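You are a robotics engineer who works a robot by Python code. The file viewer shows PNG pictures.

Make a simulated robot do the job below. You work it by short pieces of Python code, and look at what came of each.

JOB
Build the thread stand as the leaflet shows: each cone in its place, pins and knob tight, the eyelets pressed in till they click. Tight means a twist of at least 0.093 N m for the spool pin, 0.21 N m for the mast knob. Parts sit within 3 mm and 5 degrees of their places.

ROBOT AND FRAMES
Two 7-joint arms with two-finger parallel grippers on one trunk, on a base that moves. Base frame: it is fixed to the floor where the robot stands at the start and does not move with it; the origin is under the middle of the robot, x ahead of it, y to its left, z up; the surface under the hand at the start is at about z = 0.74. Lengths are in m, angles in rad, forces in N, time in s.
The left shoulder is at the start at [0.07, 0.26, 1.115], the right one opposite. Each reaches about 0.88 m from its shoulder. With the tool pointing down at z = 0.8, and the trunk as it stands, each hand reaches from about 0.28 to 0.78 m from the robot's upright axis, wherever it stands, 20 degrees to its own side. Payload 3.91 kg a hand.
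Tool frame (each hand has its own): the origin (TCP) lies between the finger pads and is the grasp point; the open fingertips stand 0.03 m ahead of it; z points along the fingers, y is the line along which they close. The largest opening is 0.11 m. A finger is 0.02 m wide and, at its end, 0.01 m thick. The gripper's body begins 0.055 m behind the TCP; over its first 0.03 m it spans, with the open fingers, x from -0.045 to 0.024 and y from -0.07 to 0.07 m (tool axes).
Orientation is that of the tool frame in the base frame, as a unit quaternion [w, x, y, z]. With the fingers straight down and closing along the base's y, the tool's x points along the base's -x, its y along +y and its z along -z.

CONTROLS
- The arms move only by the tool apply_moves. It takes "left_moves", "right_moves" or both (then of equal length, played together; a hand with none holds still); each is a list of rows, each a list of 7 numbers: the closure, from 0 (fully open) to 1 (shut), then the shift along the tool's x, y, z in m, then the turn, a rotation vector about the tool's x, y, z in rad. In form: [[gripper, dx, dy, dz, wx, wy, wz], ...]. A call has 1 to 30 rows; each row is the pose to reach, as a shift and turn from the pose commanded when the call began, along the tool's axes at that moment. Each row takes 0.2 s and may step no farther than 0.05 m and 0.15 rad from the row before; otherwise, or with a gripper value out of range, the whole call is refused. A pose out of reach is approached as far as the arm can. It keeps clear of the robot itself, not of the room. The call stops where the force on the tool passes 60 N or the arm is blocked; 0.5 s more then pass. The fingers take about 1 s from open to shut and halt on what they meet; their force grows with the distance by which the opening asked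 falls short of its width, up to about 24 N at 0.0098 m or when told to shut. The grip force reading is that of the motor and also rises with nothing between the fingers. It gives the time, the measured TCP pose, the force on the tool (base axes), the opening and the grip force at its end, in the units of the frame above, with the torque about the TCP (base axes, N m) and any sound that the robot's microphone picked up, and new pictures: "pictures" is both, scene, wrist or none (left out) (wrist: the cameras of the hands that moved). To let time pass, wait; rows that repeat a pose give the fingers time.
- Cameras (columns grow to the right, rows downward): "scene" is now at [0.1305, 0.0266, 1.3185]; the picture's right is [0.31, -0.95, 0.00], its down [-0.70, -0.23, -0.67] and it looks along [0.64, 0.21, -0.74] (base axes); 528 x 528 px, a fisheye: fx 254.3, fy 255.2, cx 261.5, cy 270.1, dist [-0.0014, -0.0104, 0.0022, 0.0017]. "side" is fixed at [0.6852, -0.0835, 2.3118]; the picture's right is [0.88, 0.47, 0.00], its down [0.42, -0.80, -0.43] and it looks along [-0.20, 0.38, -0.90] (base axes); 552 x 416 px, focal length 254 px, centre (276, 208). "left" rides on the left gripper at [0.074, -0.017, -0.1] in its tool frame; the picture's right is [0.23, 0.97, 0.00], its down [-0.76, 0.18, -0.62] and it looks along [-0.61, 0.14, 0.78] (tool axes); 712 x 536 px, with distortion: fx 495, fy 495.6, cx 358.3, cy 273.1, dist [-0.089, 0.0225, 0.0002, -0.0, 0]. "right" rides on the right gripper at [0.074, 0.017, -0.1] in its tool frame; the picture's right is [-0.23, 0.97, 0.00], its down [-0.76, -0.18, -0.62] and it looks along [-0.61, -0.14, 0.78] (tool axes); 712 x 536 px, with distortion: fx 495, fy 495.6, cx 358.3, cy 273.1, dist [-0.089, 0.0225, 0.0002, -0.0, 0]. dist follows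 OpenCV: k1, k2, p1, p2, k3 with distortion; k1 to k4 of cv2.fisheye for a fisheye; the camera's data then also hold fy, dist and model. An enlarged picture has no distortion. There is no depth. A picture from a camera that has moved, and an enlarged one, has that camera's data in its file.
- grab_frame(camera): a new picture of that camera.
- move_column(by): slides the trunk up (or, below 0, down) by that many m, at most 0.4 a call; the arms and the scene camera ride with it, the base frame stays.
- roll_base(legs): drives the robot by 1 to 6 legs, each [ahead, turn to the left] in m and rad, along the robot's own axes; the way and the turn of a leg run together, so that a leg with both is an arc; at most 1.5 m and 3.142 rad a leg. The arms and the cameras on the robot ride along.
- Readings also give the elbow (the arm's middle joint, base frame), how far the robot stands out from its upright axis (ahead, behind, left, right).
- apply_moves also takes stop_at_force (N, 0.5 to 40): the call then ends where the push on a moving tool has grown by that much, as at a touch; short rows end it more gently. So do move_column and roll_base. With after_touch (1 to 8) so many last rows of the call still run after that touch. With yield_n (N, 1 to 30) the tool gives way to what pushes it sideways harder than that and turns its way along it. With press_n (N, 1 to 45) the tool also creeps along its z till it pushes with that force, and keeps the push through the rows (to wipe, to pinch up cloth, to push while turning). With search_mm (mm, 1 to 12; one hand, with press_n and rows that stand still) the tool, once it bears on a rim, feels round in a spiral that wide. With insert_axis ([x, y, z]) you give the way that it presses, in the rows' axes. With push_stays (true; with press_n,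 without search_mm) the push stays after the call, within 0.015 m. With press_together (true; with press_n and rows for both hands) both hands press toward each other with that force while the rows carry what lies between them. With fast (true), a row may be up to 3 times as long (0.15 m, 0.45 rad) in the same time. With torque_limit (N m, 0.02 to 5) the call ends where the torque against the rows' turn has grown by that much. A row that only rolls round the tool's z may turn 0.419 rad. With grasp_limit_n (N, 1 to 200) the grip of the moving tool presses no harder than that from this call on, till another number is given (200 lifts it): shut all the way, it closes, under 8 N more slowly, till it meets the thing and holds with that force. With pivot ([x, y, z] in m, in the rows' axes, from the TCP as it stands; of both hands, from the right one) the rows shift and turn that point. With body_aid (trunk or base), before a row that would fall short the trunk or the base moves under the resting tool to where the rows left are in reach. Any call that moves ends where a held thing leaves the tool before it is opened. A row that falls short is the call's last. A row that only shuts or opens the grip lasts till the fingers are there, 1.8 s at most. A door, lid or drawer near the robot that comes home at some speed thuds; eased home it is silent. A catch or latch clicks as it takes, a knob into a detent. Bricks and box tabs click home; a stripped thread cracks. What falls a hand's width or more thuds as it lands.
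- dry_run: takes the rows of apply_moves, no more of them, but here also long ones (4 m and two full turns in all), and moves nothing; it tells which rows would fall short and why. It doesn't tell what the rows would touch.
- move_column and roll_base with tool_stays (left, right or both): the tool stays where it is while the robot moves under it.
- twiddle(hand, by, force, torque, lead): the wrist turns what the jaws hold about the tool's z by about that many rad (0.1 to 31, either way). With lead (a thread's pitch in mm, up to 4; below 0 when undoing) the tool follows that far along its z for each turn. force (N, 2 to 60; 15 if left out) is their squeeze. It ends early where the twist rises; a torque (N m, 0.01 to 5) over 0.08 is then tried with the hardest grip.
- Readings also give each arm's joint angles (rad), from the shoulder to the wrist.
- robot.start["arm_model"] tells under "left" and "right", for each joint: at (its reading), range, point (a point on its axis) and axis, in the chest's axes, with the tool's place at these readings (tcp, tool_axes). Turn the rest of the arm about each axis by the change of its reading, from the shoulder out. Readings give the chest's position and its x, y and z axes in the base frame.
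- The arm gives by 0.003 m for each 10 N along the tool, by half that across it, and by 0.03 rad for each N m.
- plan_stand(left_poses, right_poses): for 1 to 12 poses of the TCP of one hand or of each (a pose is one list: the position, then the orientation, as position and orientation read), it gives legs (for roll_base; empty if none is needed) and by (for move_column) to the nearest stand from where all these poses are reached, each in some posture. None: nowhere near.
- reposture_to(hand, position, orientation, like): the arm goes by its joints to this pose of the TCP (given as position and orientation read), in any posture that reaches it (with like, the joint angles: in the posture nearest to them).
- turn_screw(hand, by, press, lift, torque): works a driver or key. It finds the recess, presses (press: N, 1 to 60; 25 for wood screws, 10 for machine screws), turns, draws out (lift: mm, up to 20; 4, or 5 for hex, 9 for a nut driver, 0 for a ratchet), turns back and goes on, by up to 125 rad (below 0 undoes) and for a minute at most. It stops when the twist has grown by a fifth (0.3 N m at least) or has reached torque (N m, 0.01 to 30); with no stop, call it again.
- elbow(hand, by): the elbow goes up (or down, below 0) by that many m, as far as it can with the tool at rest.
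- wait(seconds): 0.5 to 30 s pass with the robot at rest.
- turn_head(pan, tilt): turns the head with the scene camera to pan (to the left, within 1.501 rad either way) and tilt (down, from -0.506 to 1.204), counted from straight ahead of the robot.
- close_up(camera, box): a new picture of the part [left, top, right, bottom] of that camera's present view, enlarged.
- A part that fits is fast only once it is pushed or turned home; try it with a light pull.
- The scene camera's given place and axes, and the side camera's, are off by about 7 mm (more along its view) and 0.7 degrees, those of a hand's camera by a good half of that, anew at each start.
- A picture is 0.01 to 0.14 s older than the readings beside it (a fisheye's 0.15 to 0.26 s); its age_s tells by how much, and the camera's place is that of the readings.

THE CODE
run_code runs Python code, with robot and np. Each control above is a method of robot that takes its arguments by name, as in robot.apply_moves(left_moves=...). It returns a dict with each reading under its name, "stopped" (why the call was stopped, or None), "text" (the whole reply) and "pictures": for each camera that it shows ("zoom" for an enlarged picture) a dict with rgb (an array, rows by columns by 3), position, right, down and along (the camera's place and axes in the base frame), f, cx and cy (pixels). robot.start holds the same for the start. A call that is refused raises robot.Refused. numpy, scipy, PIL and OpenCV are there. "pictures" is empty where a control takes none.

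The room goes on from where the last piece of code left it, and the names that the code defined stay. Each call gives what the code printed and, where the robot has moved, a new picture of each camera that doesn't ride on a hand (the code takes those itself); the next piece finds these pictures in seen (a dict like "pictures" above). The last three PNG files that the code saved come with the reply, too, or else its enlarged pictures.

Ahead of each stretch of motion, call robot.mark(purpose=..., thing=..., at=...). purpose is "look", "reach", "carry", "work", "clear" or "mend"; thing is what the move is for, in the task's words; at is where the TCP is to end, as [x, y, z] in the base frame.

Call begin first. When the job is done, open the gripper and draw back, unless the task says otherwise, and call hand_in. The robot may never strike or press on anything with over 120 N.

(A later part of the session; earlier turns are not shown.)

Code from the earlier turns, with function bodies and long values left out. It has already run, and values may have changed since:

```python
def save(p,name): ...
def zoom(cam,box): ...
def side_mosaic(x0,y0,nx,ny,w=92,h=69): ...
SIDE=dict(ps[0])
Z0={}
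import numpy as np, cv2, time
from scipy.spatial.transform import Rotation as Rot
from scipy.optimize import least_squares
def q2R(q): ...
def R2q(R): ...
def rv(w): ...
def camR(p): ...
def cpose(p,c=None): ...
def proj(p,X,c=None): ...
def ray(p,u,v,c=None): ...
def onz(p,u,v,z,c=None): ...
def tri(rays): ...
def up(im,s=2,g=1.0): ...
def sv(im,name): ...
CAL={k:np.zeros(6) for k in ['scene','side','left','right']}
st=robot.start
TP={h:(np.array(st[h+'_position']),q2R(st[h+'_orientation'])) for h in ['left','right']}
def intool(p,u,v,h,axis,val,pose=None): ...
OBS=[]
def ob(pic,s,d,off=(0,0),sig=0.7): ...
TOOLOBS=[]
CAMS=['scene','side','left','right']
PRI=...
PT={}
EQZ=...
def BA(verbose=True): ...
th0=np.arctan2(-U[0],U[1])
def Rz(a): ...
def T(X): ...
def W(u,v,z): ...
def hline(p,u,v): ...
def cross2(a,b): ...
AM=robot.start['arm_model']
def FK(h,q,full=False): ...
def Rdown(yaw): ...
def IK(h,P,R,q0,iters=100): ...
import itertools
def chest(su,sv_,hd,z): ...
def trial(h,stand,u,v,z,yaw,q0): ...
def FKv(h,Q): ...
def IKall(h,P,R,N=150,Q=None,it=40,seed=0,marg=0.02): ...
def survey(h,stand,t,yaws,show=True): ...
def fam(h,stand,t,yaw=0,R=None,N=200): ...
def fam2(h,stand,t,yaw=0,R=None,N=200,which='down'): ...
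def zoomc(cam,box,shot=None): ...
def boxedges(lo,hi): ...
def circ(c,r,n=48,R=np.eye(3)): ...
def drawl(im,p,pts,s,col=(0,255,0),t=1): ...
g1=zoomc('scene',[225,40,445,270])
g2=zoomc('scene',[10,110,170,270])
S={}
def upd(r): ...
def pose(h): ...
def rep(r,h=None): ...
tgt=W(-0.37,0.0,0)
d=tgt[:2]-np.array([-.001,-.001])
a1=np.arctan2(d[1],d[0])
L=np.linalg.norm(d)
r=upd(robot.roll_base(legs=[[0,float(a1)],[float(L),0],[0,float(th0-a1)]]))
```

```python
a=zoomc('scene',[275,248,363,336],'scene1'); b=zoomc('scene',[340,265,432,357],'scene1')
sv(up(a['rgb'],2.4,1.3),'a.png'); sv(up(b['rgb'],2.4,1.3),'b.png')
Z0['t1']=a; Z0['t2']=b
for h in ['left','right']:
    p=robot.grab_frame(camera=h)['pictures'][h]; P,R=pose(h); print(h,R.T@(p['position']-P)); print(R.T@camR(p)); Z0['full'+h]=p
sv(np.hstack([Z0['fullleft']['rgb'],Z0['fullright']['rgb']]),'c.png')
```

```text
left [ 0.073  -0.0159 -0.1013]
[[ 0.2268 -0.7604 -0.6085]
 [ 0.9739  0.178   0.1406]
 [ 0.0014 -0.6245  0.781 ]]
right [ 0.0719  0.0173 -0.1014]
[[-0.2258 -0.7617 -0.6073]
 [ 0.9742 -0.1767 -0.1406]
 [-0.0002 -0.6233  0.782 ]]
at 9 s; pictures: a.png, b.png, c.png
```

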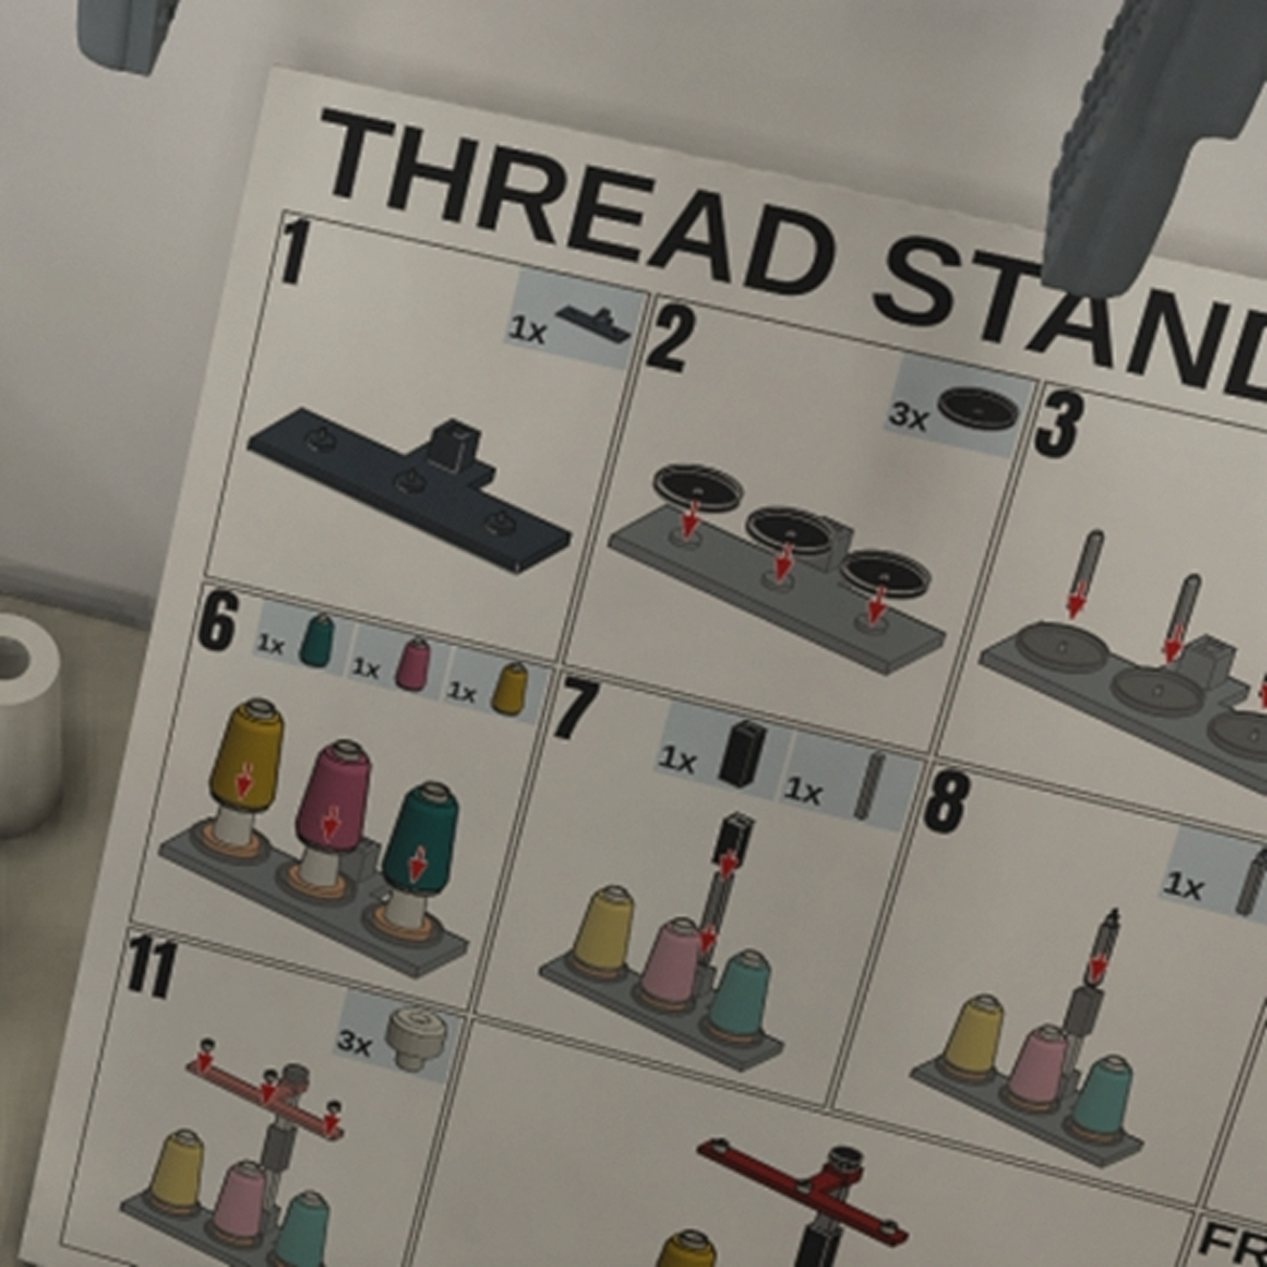

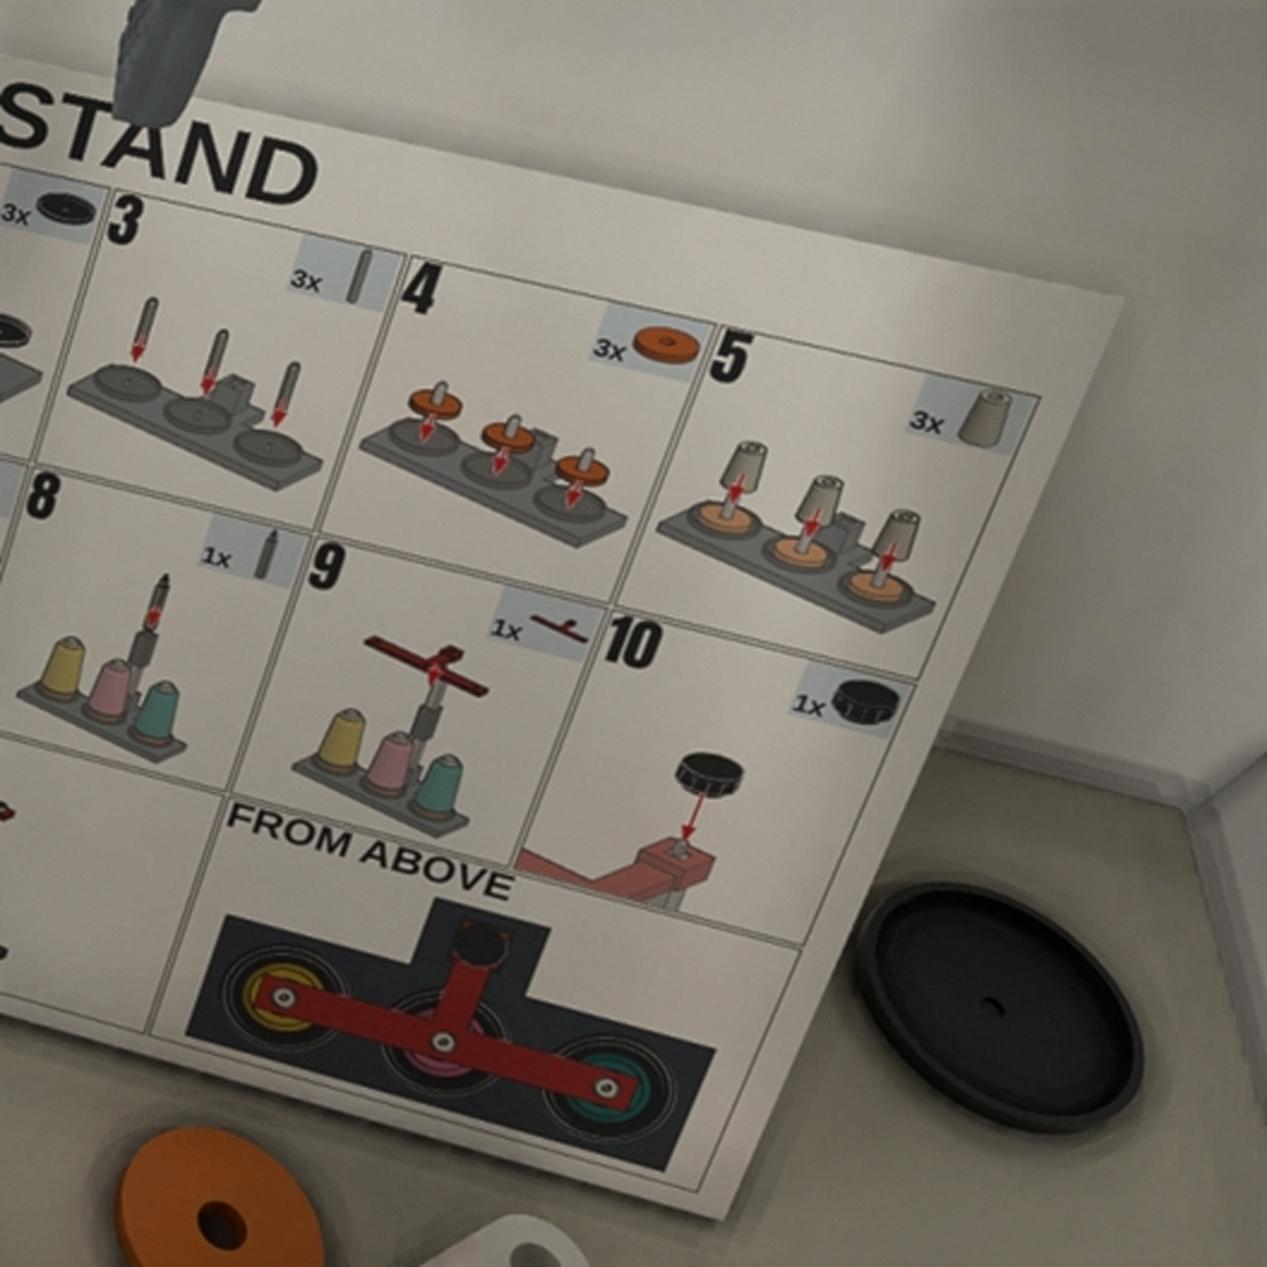

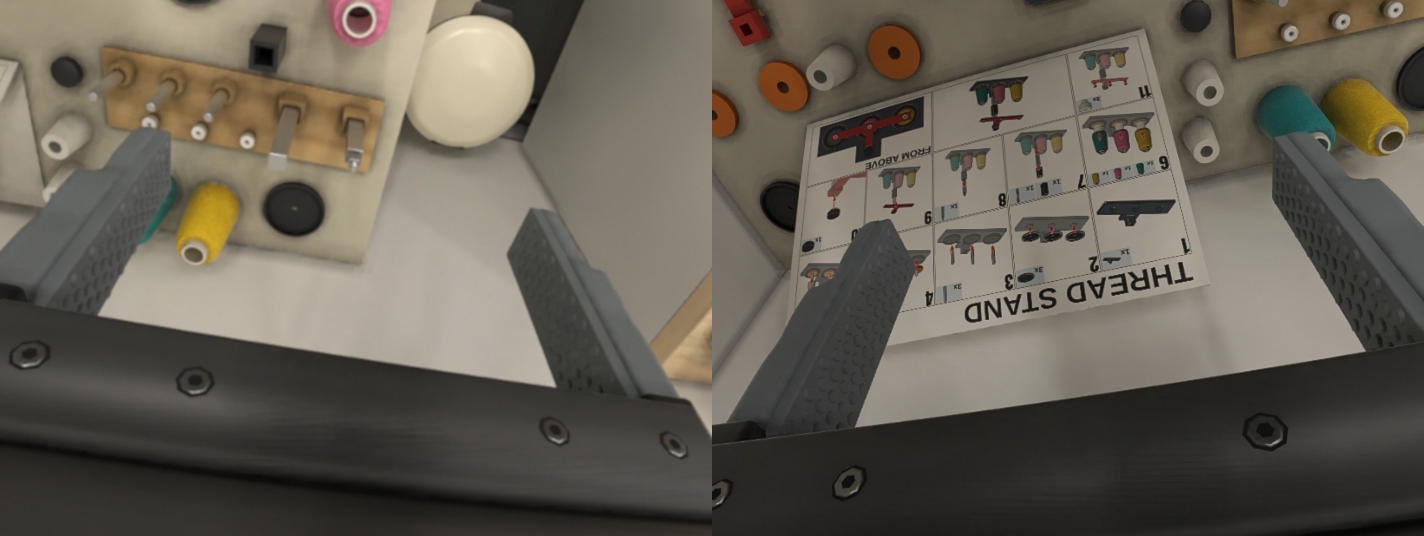

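```python
sc0=st['pictures']['scene']; sc1=Z0['t1']
for h in ['left','right']:
    for sc,p,stt in [(sc0,st['pictures'][h],st),(sc1,Z0['full'+h],S)]:
        Rs=camR(sc); print(h,Rs.T@(p['position']-sc['position']),Rot.from_matrix(Rs.T@camR(p)).as_rotvec(),'| tcp',Rs.T@(np.array(stt[h+'_position'])-sc['position']))
for i in range(3):
    r=robot.grab_frame(camera='left'); print(r['pictures']['left']['position'],r['pictures']['left']['along'], [k for k in r if k not in('pictures',)], r['text'][:200])
Z0['l2']=zoomc('left',[30,0,400,275],'left1'); Z0['r3']=zoomc('right',[0,0,320,240],'right1'); Z0['r4']=zoomc('right',[400,0,712,234],'right1')
sv(up(Z0['l2']['rgb'],2,1.2),'a.png'); sv(up(Z0['r3']['rgb'],2,1.2),'b.png'); sv(up(Z0['r4']['rgb'],2,1.2),'c.png')
```

```text
left [-0.3216 -0.0649  0.3437] [-0.0878 -0.097  -3.0731] | tcp [-0.3159 -0.0524  0.4675]
left [-0.3214 -0.0646  0.3427] [-0.0864 -0.0952 -3.0728] | tcp [-0.3141 -0.0515  0.4676]
right [ 0.0637 -0.0674  0.2908] [-0.4882 -0.0873 -2.6813] | tcp [ 0.1021 -0.0471  0.4077]
right [ 0.0642 -0.068   0.2901] [-0.4865 -0.0886 -2.6832] | tcp [ 0.103  -0.0462  0.4074]
[0.4473 0.6131 1.288 ] [ 0.5889  0.2094 -0.7807] ['stopped', 'text', 'taken'] taken
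[0.4473 0.6131 1.288 ] [ 0.5889  0.2094 -0.7807] ['stopped', 'text', 'taken'] taken
[0.4473 0.6131 1.288 ] [ 0.5889  0.2094 -0.7807] ['stopped', 'text', 'taken'] taken
at 9 s; pictures: a.png, b.png, c.png
```

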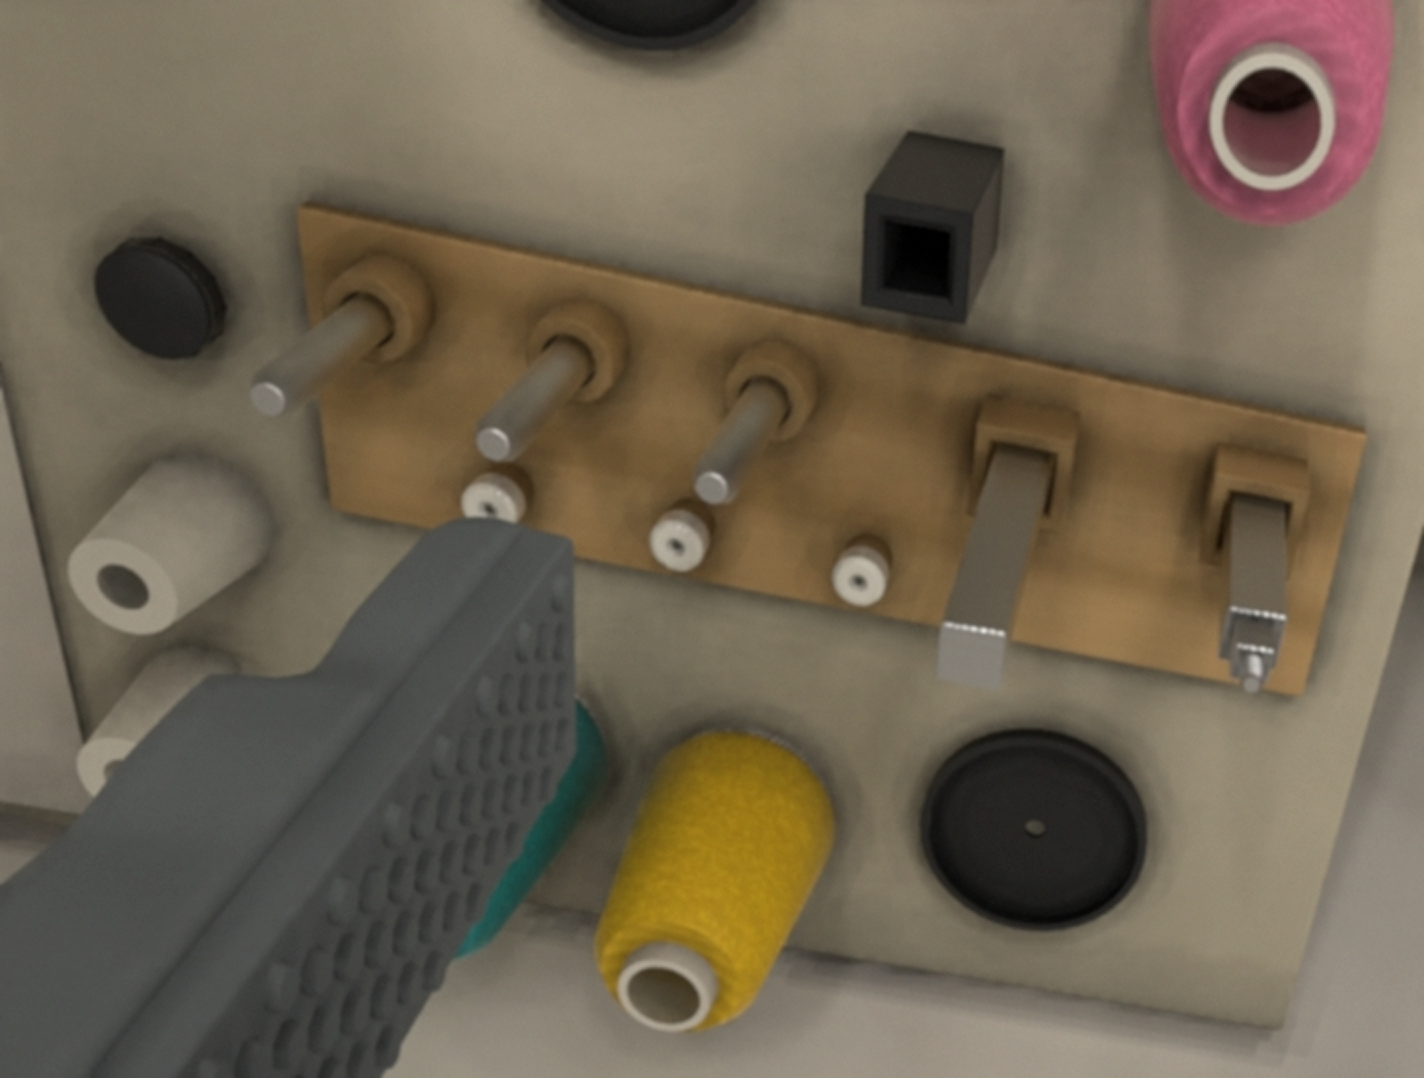

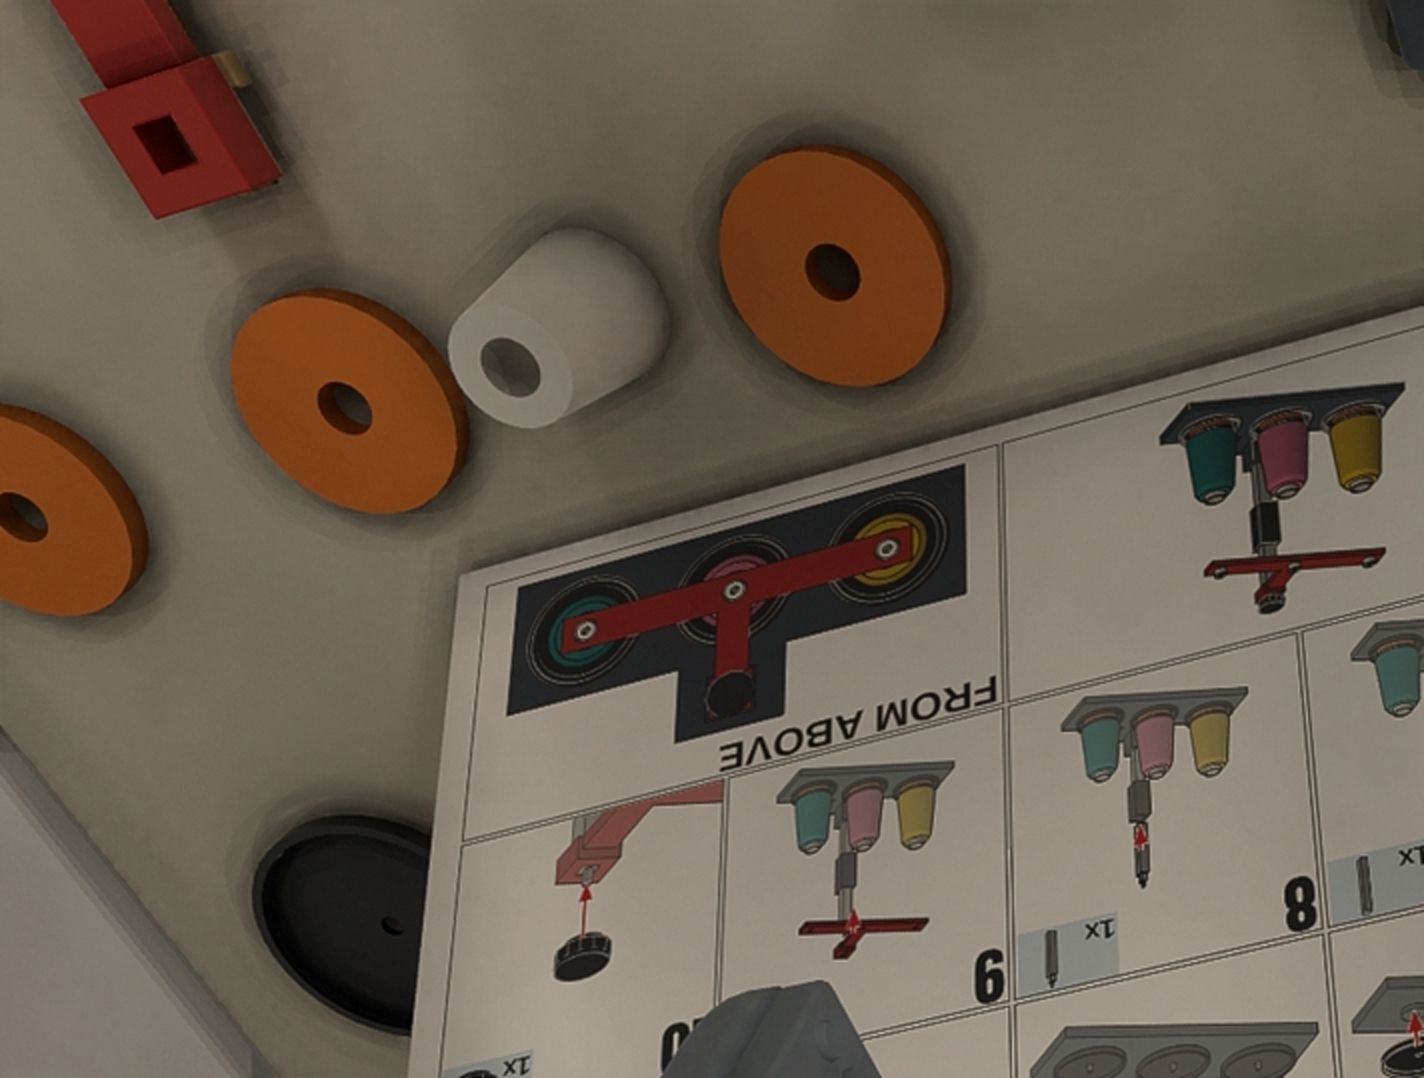

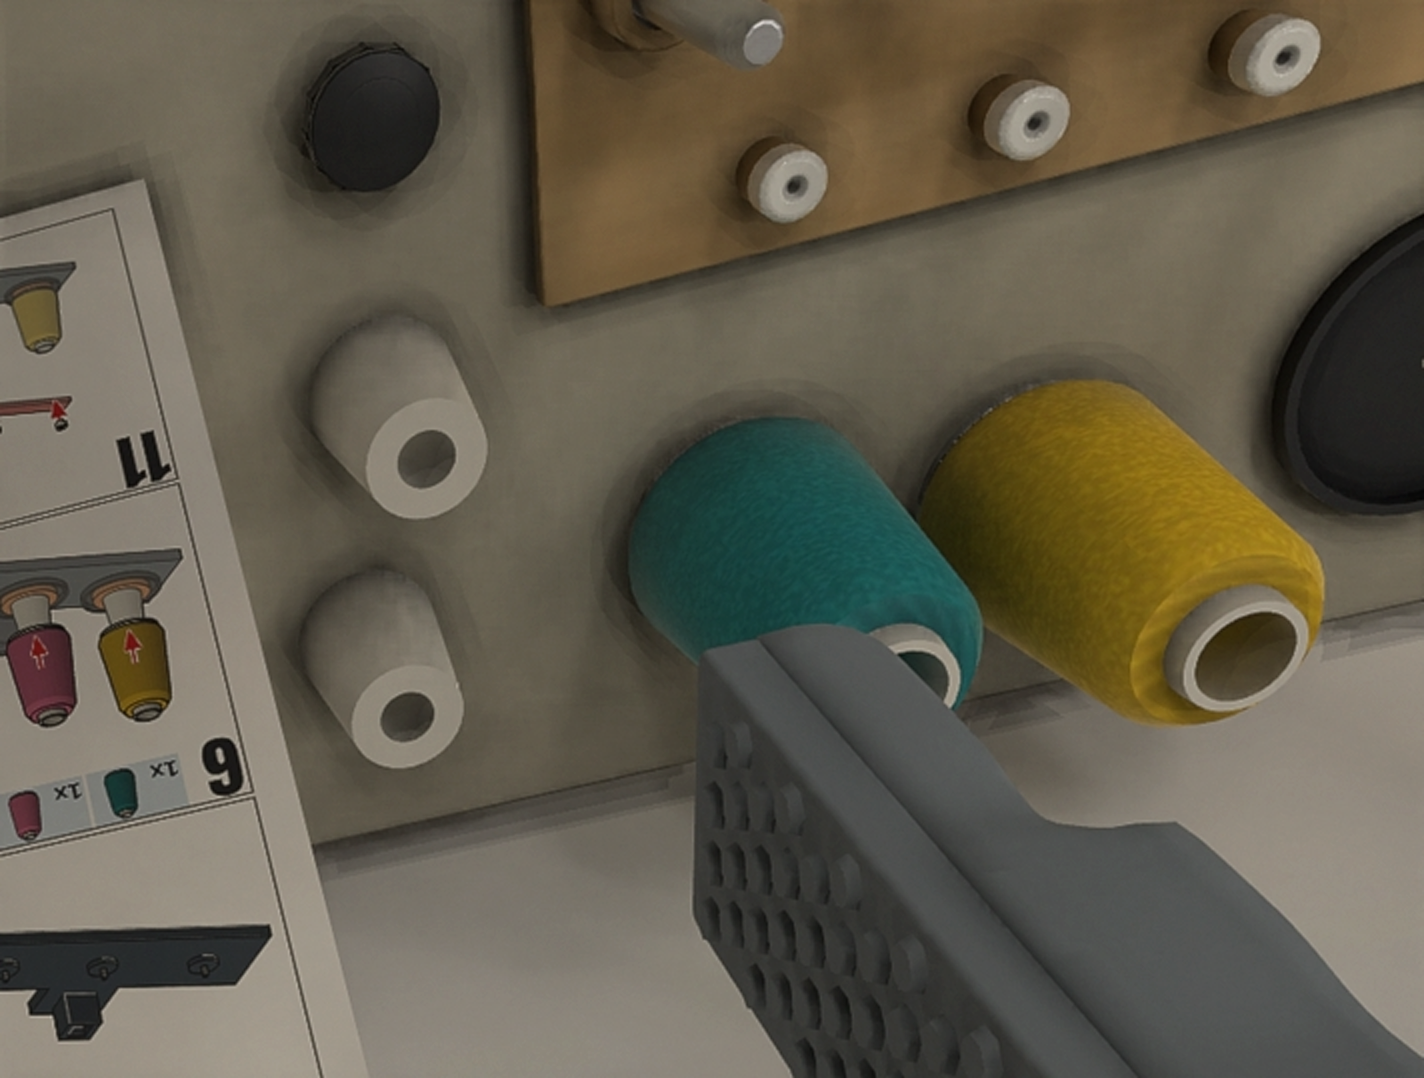

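```python
Z0['t3']=zoomc('scene',[235,340,340,430],'scene1'); Z0['t4']=zoomc('scene',[145,262,275,380],'scene1'); Z0['t5']=zoomc('scene',[340,345,435,440],'scene1')
sv(up(Z0['t3']['rgb'],2.4,1.3),'a.png'); sv(up(Z0['t4']['rgb'],2.4,1.3),'b.png'); sv(up(Z0['t5']['rgb'],2.4,1.3),'c.png')
```

```text
at 9 s; pictures: a.png, b.png, c.png
```

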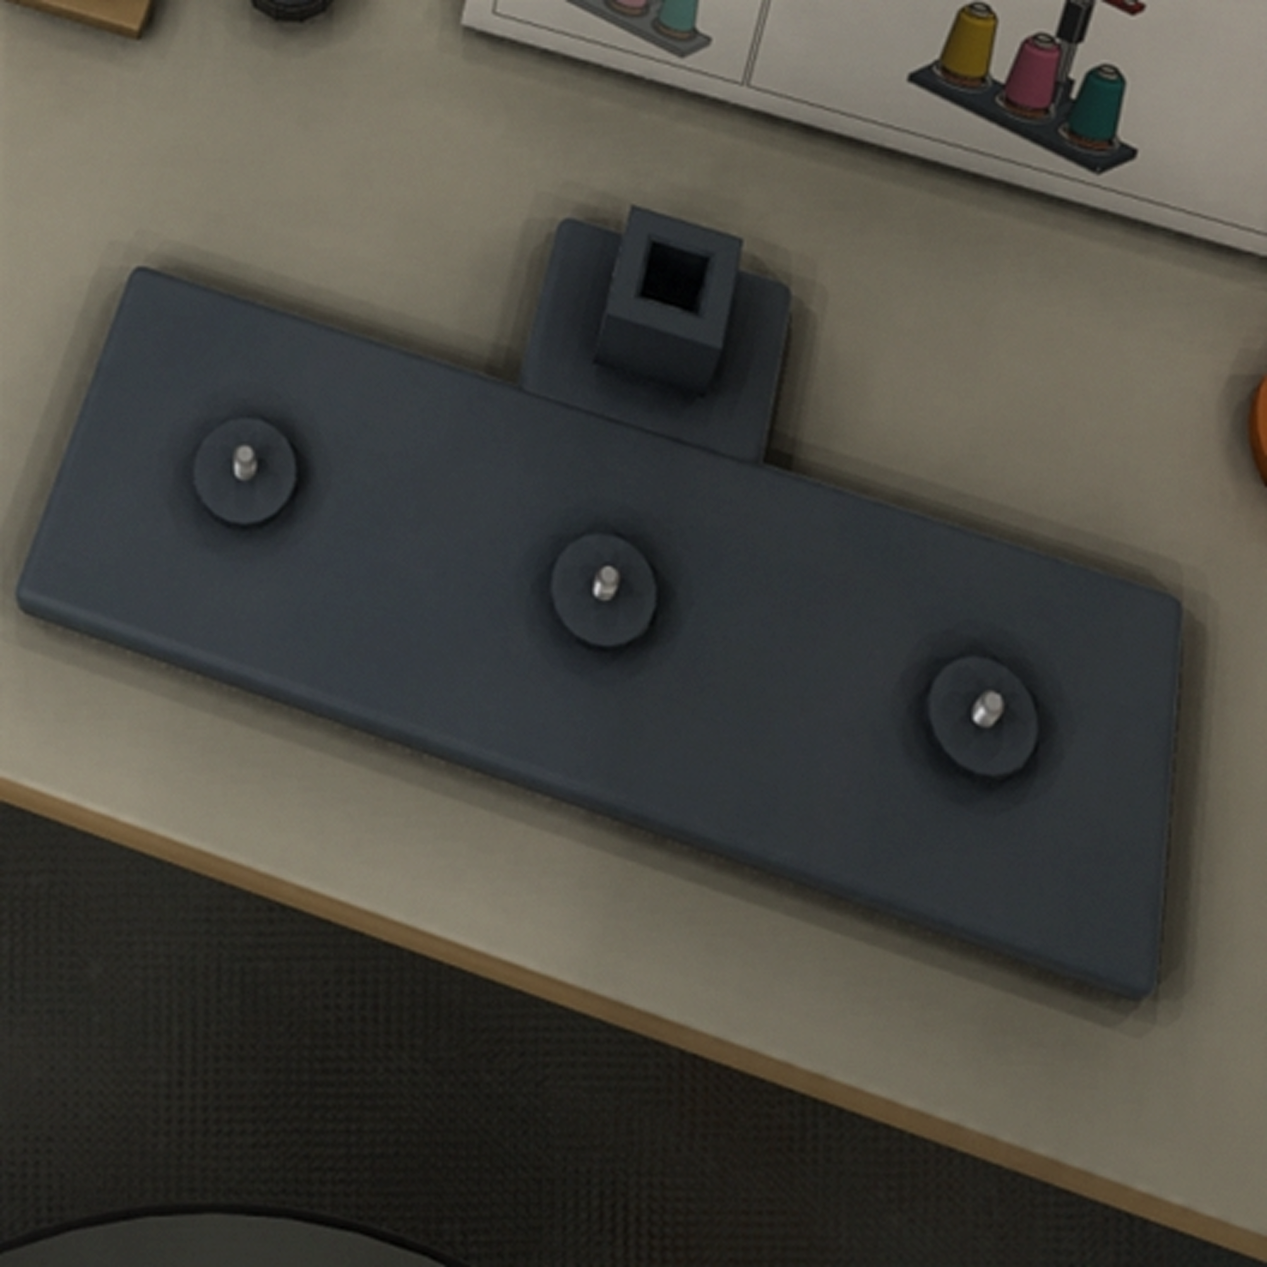

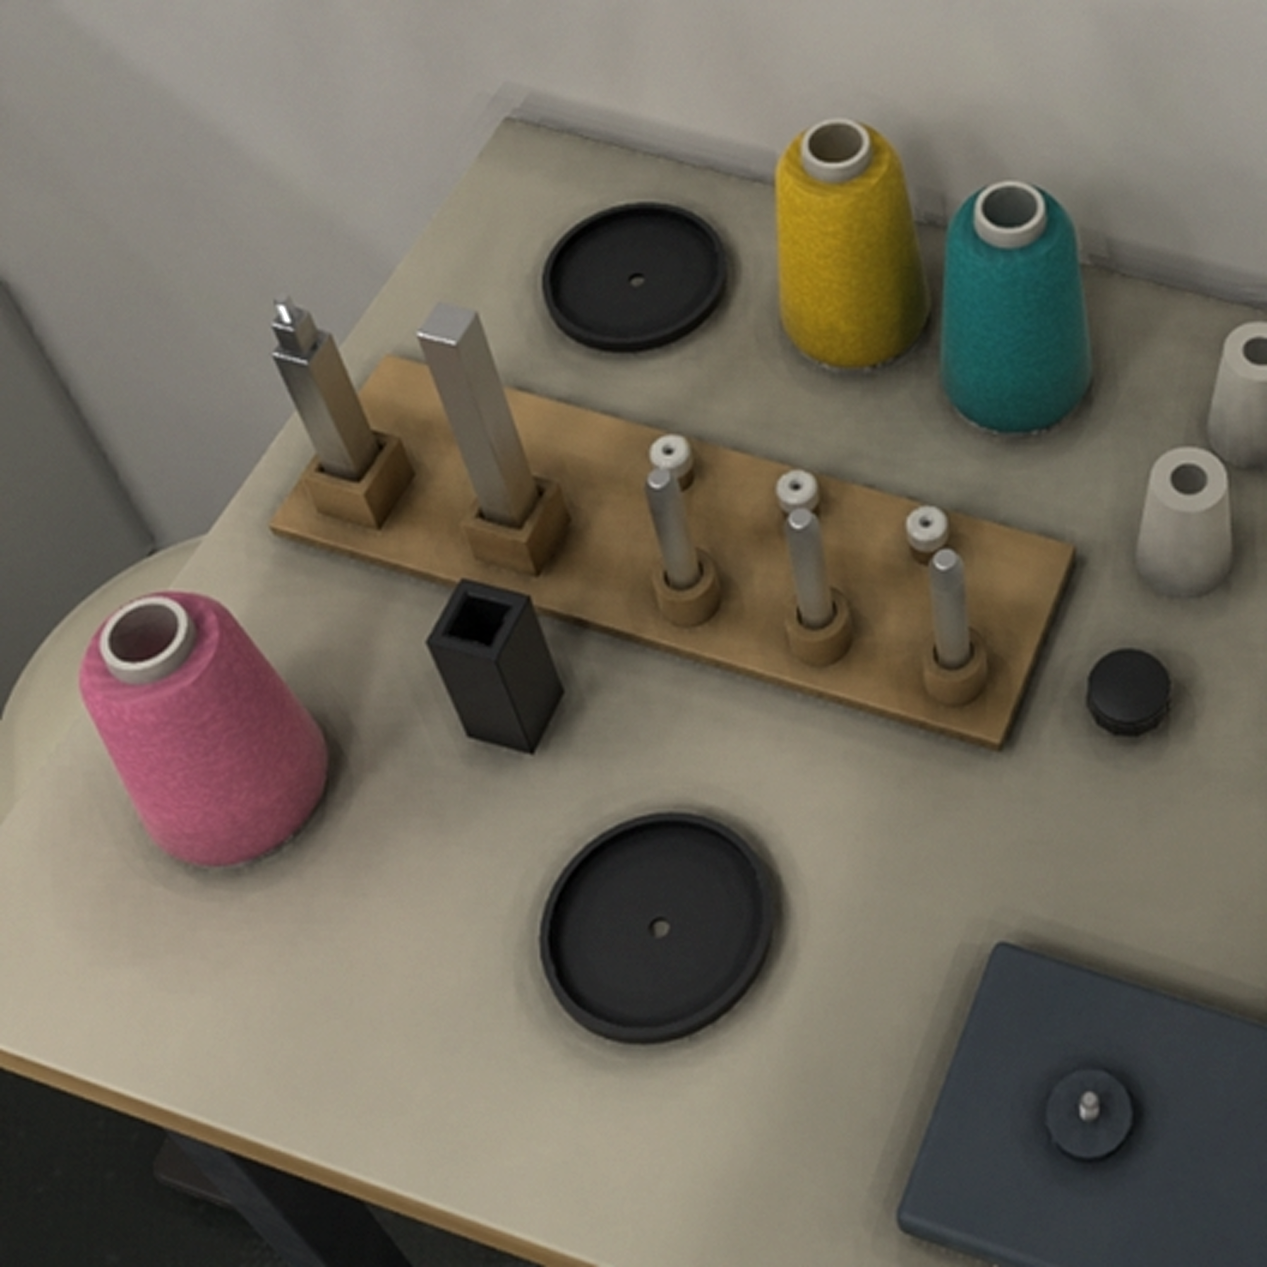

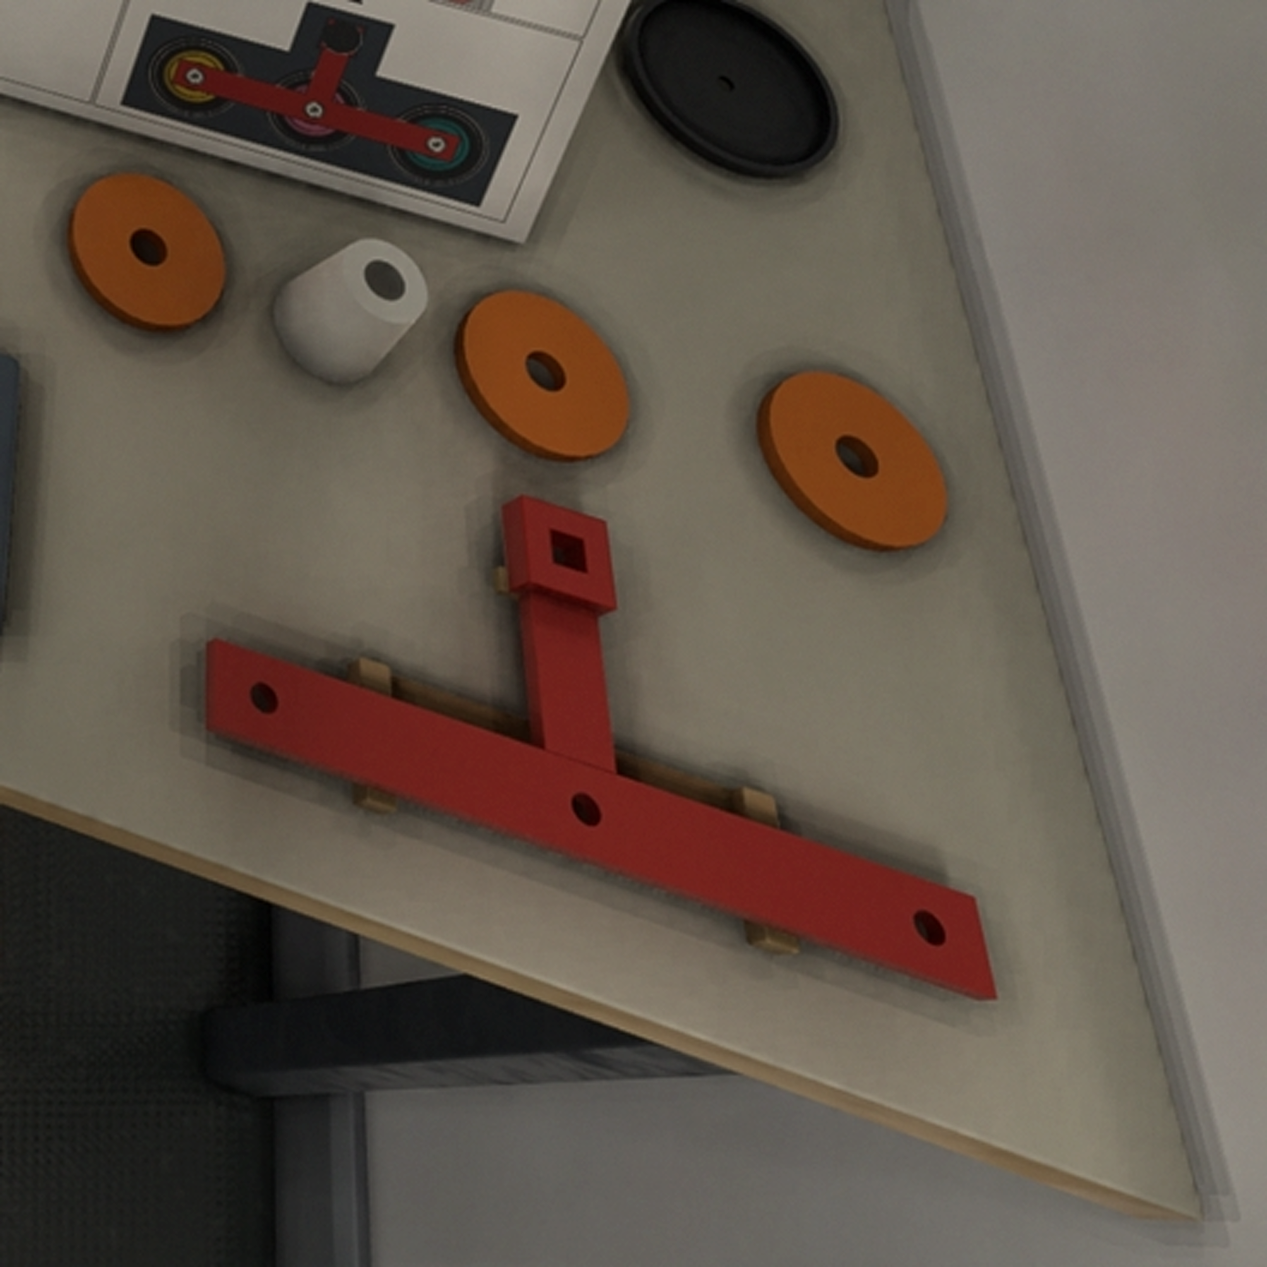

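```python
lib2=r'''
SH={}; EN={}; ESAMP={'left':[],'right':[]}
def addshot(name,p,tcp=None):
    SH[name]=dict(cam=p['cam'],o0=np.array(p['position']),R0=camR(p),tcp=tcp,d=np.zeros(6))
    if tcp is not None:
        h=p['cam']; P,R=tcp; ESAMP[h].append((R.T@(SH[name]['o0']-P),R.T@SH[name]['R0'])); updEN()
    else: SH[name]['o']=SH[name]['o0']; SH[name]['R']=SH[name]['R0']
def updEN():
    My=np.diag([1.,-1,1]); Mx=np.diag([-1.,1,1])
    ts=[t for t,R in ESAMP['left']]+[My@t for t,R in ESAMP['right']]
    Rs=[R for t,R in ESAMP['left']]+[My@R@Mx for t,R in ESAMP['right']]
    t=np.mean(ts,0); R=Rot.from_matrix(Rs).mean().as_matrix()
    EN['left']=(t,R); EN['right']=(My@t,My@R@Mx)
    for s in SH.values():
        if s['tcp'] is not None:
            t,Re=EN[s['cam']]; P,R=s['tcp']
            s['R']=Rot.from_matrix([s['R0'],R@Re]).mean().as_matrix(); s['o']=(s['o0']+P+R@t)/2
def cpose(p,c=None,d=None):
    s=SH[p['shot']]
    if c is None: c=CAL[s['cam']]
    if d is None: d=s['d']
    o=s['o']+s['R']@d[:3]; R=s['R']@rv(d[3:])
    return o+R@c[:3], R@rv(c[3:6])
def hpose(shot,d=None):
    s=SH[shot]; t,Re=EN[s['cam']]
    if d is None: d=s['d']
    o=s['o']+s['R']@d[:3]; R=s['R']@rv(d[3:])@Re.T
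    return o-R@t,R
def tool2cam(h,c=None):
    t,Re=EN[h]
    if c is None: c=CAL[h]
    return t+Re@c[:3],Re@rv(c[3:])
def tproj(p,X,c=None):
    o,R=tool2cam(p['cam'],c); Y=(np.asarray(X)-o)@R
    return np.stack([p['cx']+p['f']*Y[...,0]/Y[...,2],p['cy']+p['f']*Y[...,1]/Y[...,2]],-1)
def tray(p,u,v):
    o,R=tool2cam(p['cam']); d=R@np.array([(u-p['cx'])/p['f'],(v-p['cy'])/p['f'],1]); return o,d/np.linalg.norm(d)
def tplane(p,u,v,ax,val):
    o,d=tray(p,u,v); return o+d*(val-o[ax])/d[ax]
from scipy.sparse import lil_matrix
FT=np.array([.0097,.0297])
def BA(verbose=True,free=None):
    names=sorted({o[0] for o in OBS}); X0={}
    for n in names:
        oo=[o for o in OBS if o[0]==n]; rs=[ray(o[1],o[2],o[3]) for o in oo]
        if len({o[1]['shot'] for o in oo})>1: X0[n]=PT[n] if n in PT else tri(rs)[0]
    names=list(X0); idx={n:i for i,n in enumerate(names)}
    obs=[o for o in OBS if o[0] in idx]
    shots=sorted({o[1]['shot'] for o in obs}); si={s:i for i,s in enumerate(shots)}; ns=len(shots)
    oi=np.array([idx[o[0]] for o in obs]); os_=np.array([si[o[1]['shot']] for o in obs])
    K=np.array([[o[1]['f'],o[1]['cx'],o[1]['cy'],o[2],o[3],o[4]] for o in obs])
    So=np.array([SH[s]['o'] for s in shots]); SR=np.array([SH[s]['R'] for s in shots]); Sc=np.array([CAMS.index(SH[s]['cam']) for s in shots])
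    SP=np.array([{'side':[1e-5]*6,'scene':[.0006]*3+[.0015]*3}.get(SH[s]['cam'],[.0004]*3+[.001]*3) for s in shots])
    PR=np.array([PRI[c] for c in CAMS])
    eq=[(idx[g[0]],idx[a]) for g in [[a for a in g if a in idx] for g in EQZ] for a in g[1:]]
    ea=np.array([e[0] for e in eq]); eb=np.array([e[1] for e in eq])
    def unpack(x): return x[:24].reshape(4,6),x[24:26],x[26:26+6*ns].reshape(ns,6),x[26+6*ns:].reshape(-1,3)
    def f(x):
        C,ft,D,X=unpack(x)
        o=So+np.einsum('nij,nj->ni',SR,D[:,:3]); R=SR@rv(D[:,3:])
        o=o+np.einsum('nij,nj->ni',R,C[Sc,:3]); R=R@rv(C[Sc,3:])
        Y=np.einsum('nji,nj->ni',R[os_],X[oi]-o[os_])
        r=[((K[:,1:3]+K[:,:1]*Y[:,:2]/Y[:,2:]-K[:,3:5])/K[:,5:]).ravel()]
        for p,sg,u,v,sx,sy,w in TOOLOBS:
            r.append((tproj(p,[sx*ft[0],sy*w/2,ft[1]],C[CAMS.index(p['cam'])])-[u,v])/sg)
        r+=[[(ft[0]-.0097)/.0005,(ft[1]-.0297)/.002],(C/PR).ravel(),(D/SP).ravel(),(X[ea,2]-X[eb,2])/.0002]
        return np.concatenate(r)
    x0=np.r_[np.concatenate([CAL[c] for c in CAMS]),FT,np.concatenate([SH[s]['d'] for s in shots]),np.array([X0[n] for n in names]).ravel()]
    s=least_squares(f,x0,x_scale=1e-3,loss='soft_l1',f_scale=2,max_nfev=25)
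    C,ft,D,X=unpack(s.x); FT[:]=ft
    for i,c in enumerate(CAMS): CAL[c]=C[i].copy()
    for i,k in enumerate(shots): SH[k]['d']=D[i].copy()
    for n in names: PT[n]=X[idx[n]].copy()
    cov=np.linalg.pinv(s.jac.T@s.jac); sd=np.sqrt(np.diag(cov))
    if verbose:
        print('cost %.1f'%s.cost,'n',len(obs),'ft',ft)
        for i,c in enumerate(CAMS): print(c,CAL[c],'+-',sd[6*i:6*i+6])
        r=s.fun
        for i,o in enumerate(obs):
            if np.hypot(*r[2*i:2*i+2])>2.5: print('res',o[0],o[1]['shot'],r[2*i:2*i+2]*o[4])
        for i,k in enumerate(shots):
            if np.abs(D[i]/SP[i]).max()>2: print('shot',k,D[i])
'''
exec(lib2)
addshot('side0',SIDE); addshot('scene0',Z0['s1']); addshot('scene1',Z0['t1'])
addshot('left0',Z0['l1'],TP['left']); addshot('right0',Z0['r1'],TP['right'])
addshot('left1',Z0['l2'],pose('left')); addshot('right1',Z0['r3'],pose('right'))
TOOLOBS=[(t[0],2.0)+tuple(t[2:]) for t in TOOLOBS]
for k,u,v,sx,sy in [('l2',572,540,1,-1),('l2',577,752,-1,-1),('r4',701,652,1,1),('r4',694,916,-1,1),('r3',826,982,1,-1)]: TOOLOBS.append((Z0[k],2.0,u/2,v/2,sx,sy,0.11))
ob(Z0['l2'],2,{'pin1':(267,397),'pin2':(492,441),'pin3':(711,487),'eye1':(488,509),'eye2':(676,545),'eye3':(858,581),'dishB':(1035,828),'coneY':(664,993),'coneP':(1272,122),'hold1':(123,586),'sleeve':(916,258),'mastLo':(972,657),'mastUp':(1251,684),'rackFR':(299,210),'rackBR':(333,509),'knob':(153,302)})
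ob(Z0['r3'],2,{'hub':(165,145),'pad1':(832,272),'pad2':(345,408),'pad3':(21,517),'holdR':(510,367),'lfY':(887,549),'lfP':(734,590),'lfT':(586,630),'dishC':(392,925)})
ob(Z0['r4'],2,{'pin1':(763,42),'eye1':(796,184),'eye2':(1037,121),'eye3':(1286,56),'hold1':(426,459),'hold2':(407,717),'coneY':(1246,655),'rackBR':(548,306),'knob':(375,120)})
ob(Z0['t3'],2.4,{'studL':(245,453),'studM':(609,574),'studR':(993,699),'sk_fl':(605,314),'sk_bl':(633,206),'sk_br':(743,238),'sk_fr':(721,349)})
ob(Z0['t4'],2.4,{'studL':(1089,1099),'dishA':(659,927),'dishB':(637,280),'pin1':(946,559),'pin2':(800,519),'pin3':(658,478),'eye1':(927,521),'eye2':(796,485),'eye3':(669,450),'coneP':(144,633),'coneY':(836,143),'coneT':(1010,207),'hold1':(1188,479),'mastLo':(447,325),'sleeve':(480,617),'mastUp':(282,302),'rackFR':(1000,741),'rackBR':(1074,544),'knob':(1129,685)})
ob(Z0['t5'],2.4,{'armL':(264,697),'armM':(586,809),'armR':(929,927),'hub':(569,550),'pad1':(148,246),'pad2':(545,371),'pad3':(857,456),'holdR':(384,280),'dishC':(727,84),'lfY':(195,76),'lfP':(314,109),'lfT':(436,145)})
EQZ.append(['eye1','eye2','eye3'])
BA()
print(EN['left'])
for n,X in PT.items(): print(n,T(X))
```

```text
cost 40.7 n 171 ft [0.0094 0.0278]
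scene [-0.0001  0.0024  0.009   0.0114  0.0136 -0.0129] +- [0.001  0.0016 0.0015 0.0018 0.0017 0.0014]
side [ 0.0045  0.0037  0.0059  0.0058  0.0073 -0.0072] +- [0.0041 0.0036 0.0026 0.0023 0.0026 0.0015]
left [ 0.0019 -0.0005 -0.0041 -0.0087 -0.0014  0.0008] +- [0.0004 0.0012 0.0015 0.0021 0.0019 0.0014]
right [-0.0016 -0.0034  0.005   0.0004 -0.0062  0.0027] +- [0.0003 0.0012 0.0014 0.0019 0.0017 0.0012]
(array([ 0.0723, -0.0168, -0.1007]), array([[ 0.2268, -0.7613, -0.6075],
       [ 0.9739,  0.1776,  0.141 ],
       [ 0.0006, -0.6236,  0.7817]]))
armL [-0.0392 -0.234   0.7609]
armM [-0.0392 -0.3339  0.7609]
armR [-0.0393 -0.4339  0.7609]
coneP [0.0196 0.432  0.8545]
coneT [0.2822 0.2248 0.8545]
coneY [0.2922 0.3023 0.8545]
dishA [0.0193 0.265  0.742 ]
dishB [0.2815 0.4031 0.742 ]
dishC [ 0.2544 -0.4334  0.742 ]
hold1 [0.2222 0.1324 0.7945]
hold2 [0.2901 0.1221 0.7945]
holdR [ 0.0995 -0.2664  0.7946]
hub [ 0.0359 -0.334   0.7679]
knob [0.1523 0.1339 0.7553]
lfP [ 0.171  -0.2518  0.7734]
lfT [ 0.1711 -0.2981  0.7735]
lfY [ 0.1709 -0.2056  0.7733]
mastLo [0.1441 0.384  0.8865]
mastUp [0.1436 0.4535 0.8729]
pad1 [ 0.1064 -0.1965  0.7487]
pad2 [ 0.105  -0.3425  0.7487]
pad3 [ 0.1084 -0.4504  0.7487]
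pin1 [0.1389 0.1984 0.8324]
pin2 [0.1384 0.2534 0.8325]
pin3 [0.1387 0.3086 0.8325]
rackBR [0.2093 0.1744 0.7462]
rackFR [0.1207 0.1737 0.7461]
sk_bl [0.0904 0.0148 0.791 ]
sk_br [ 0.091  -0.0167  0.791 ]
sk_fl [0.059  0.0149 0.791 ]
sk_fr [ 0.0591 -0.017   0.791 ]
sleeve [0.0783 0.3527 0.809 ]
studL [-0.      0.0995  0.7729]
studM [-0.     -0.0007  0.7729]
studR [-0.0001 -0.1007  0.7729]
tabFL [-0.0832  0.508   0.7401]
eye1 [0.1887 0.2287 0.7677]
eye2 [0.1886 0.2836 0.7677]
eye3 [0.1886 0.3385 0.7677]
at 9 s; pictures: none, as the robot has not moved
```

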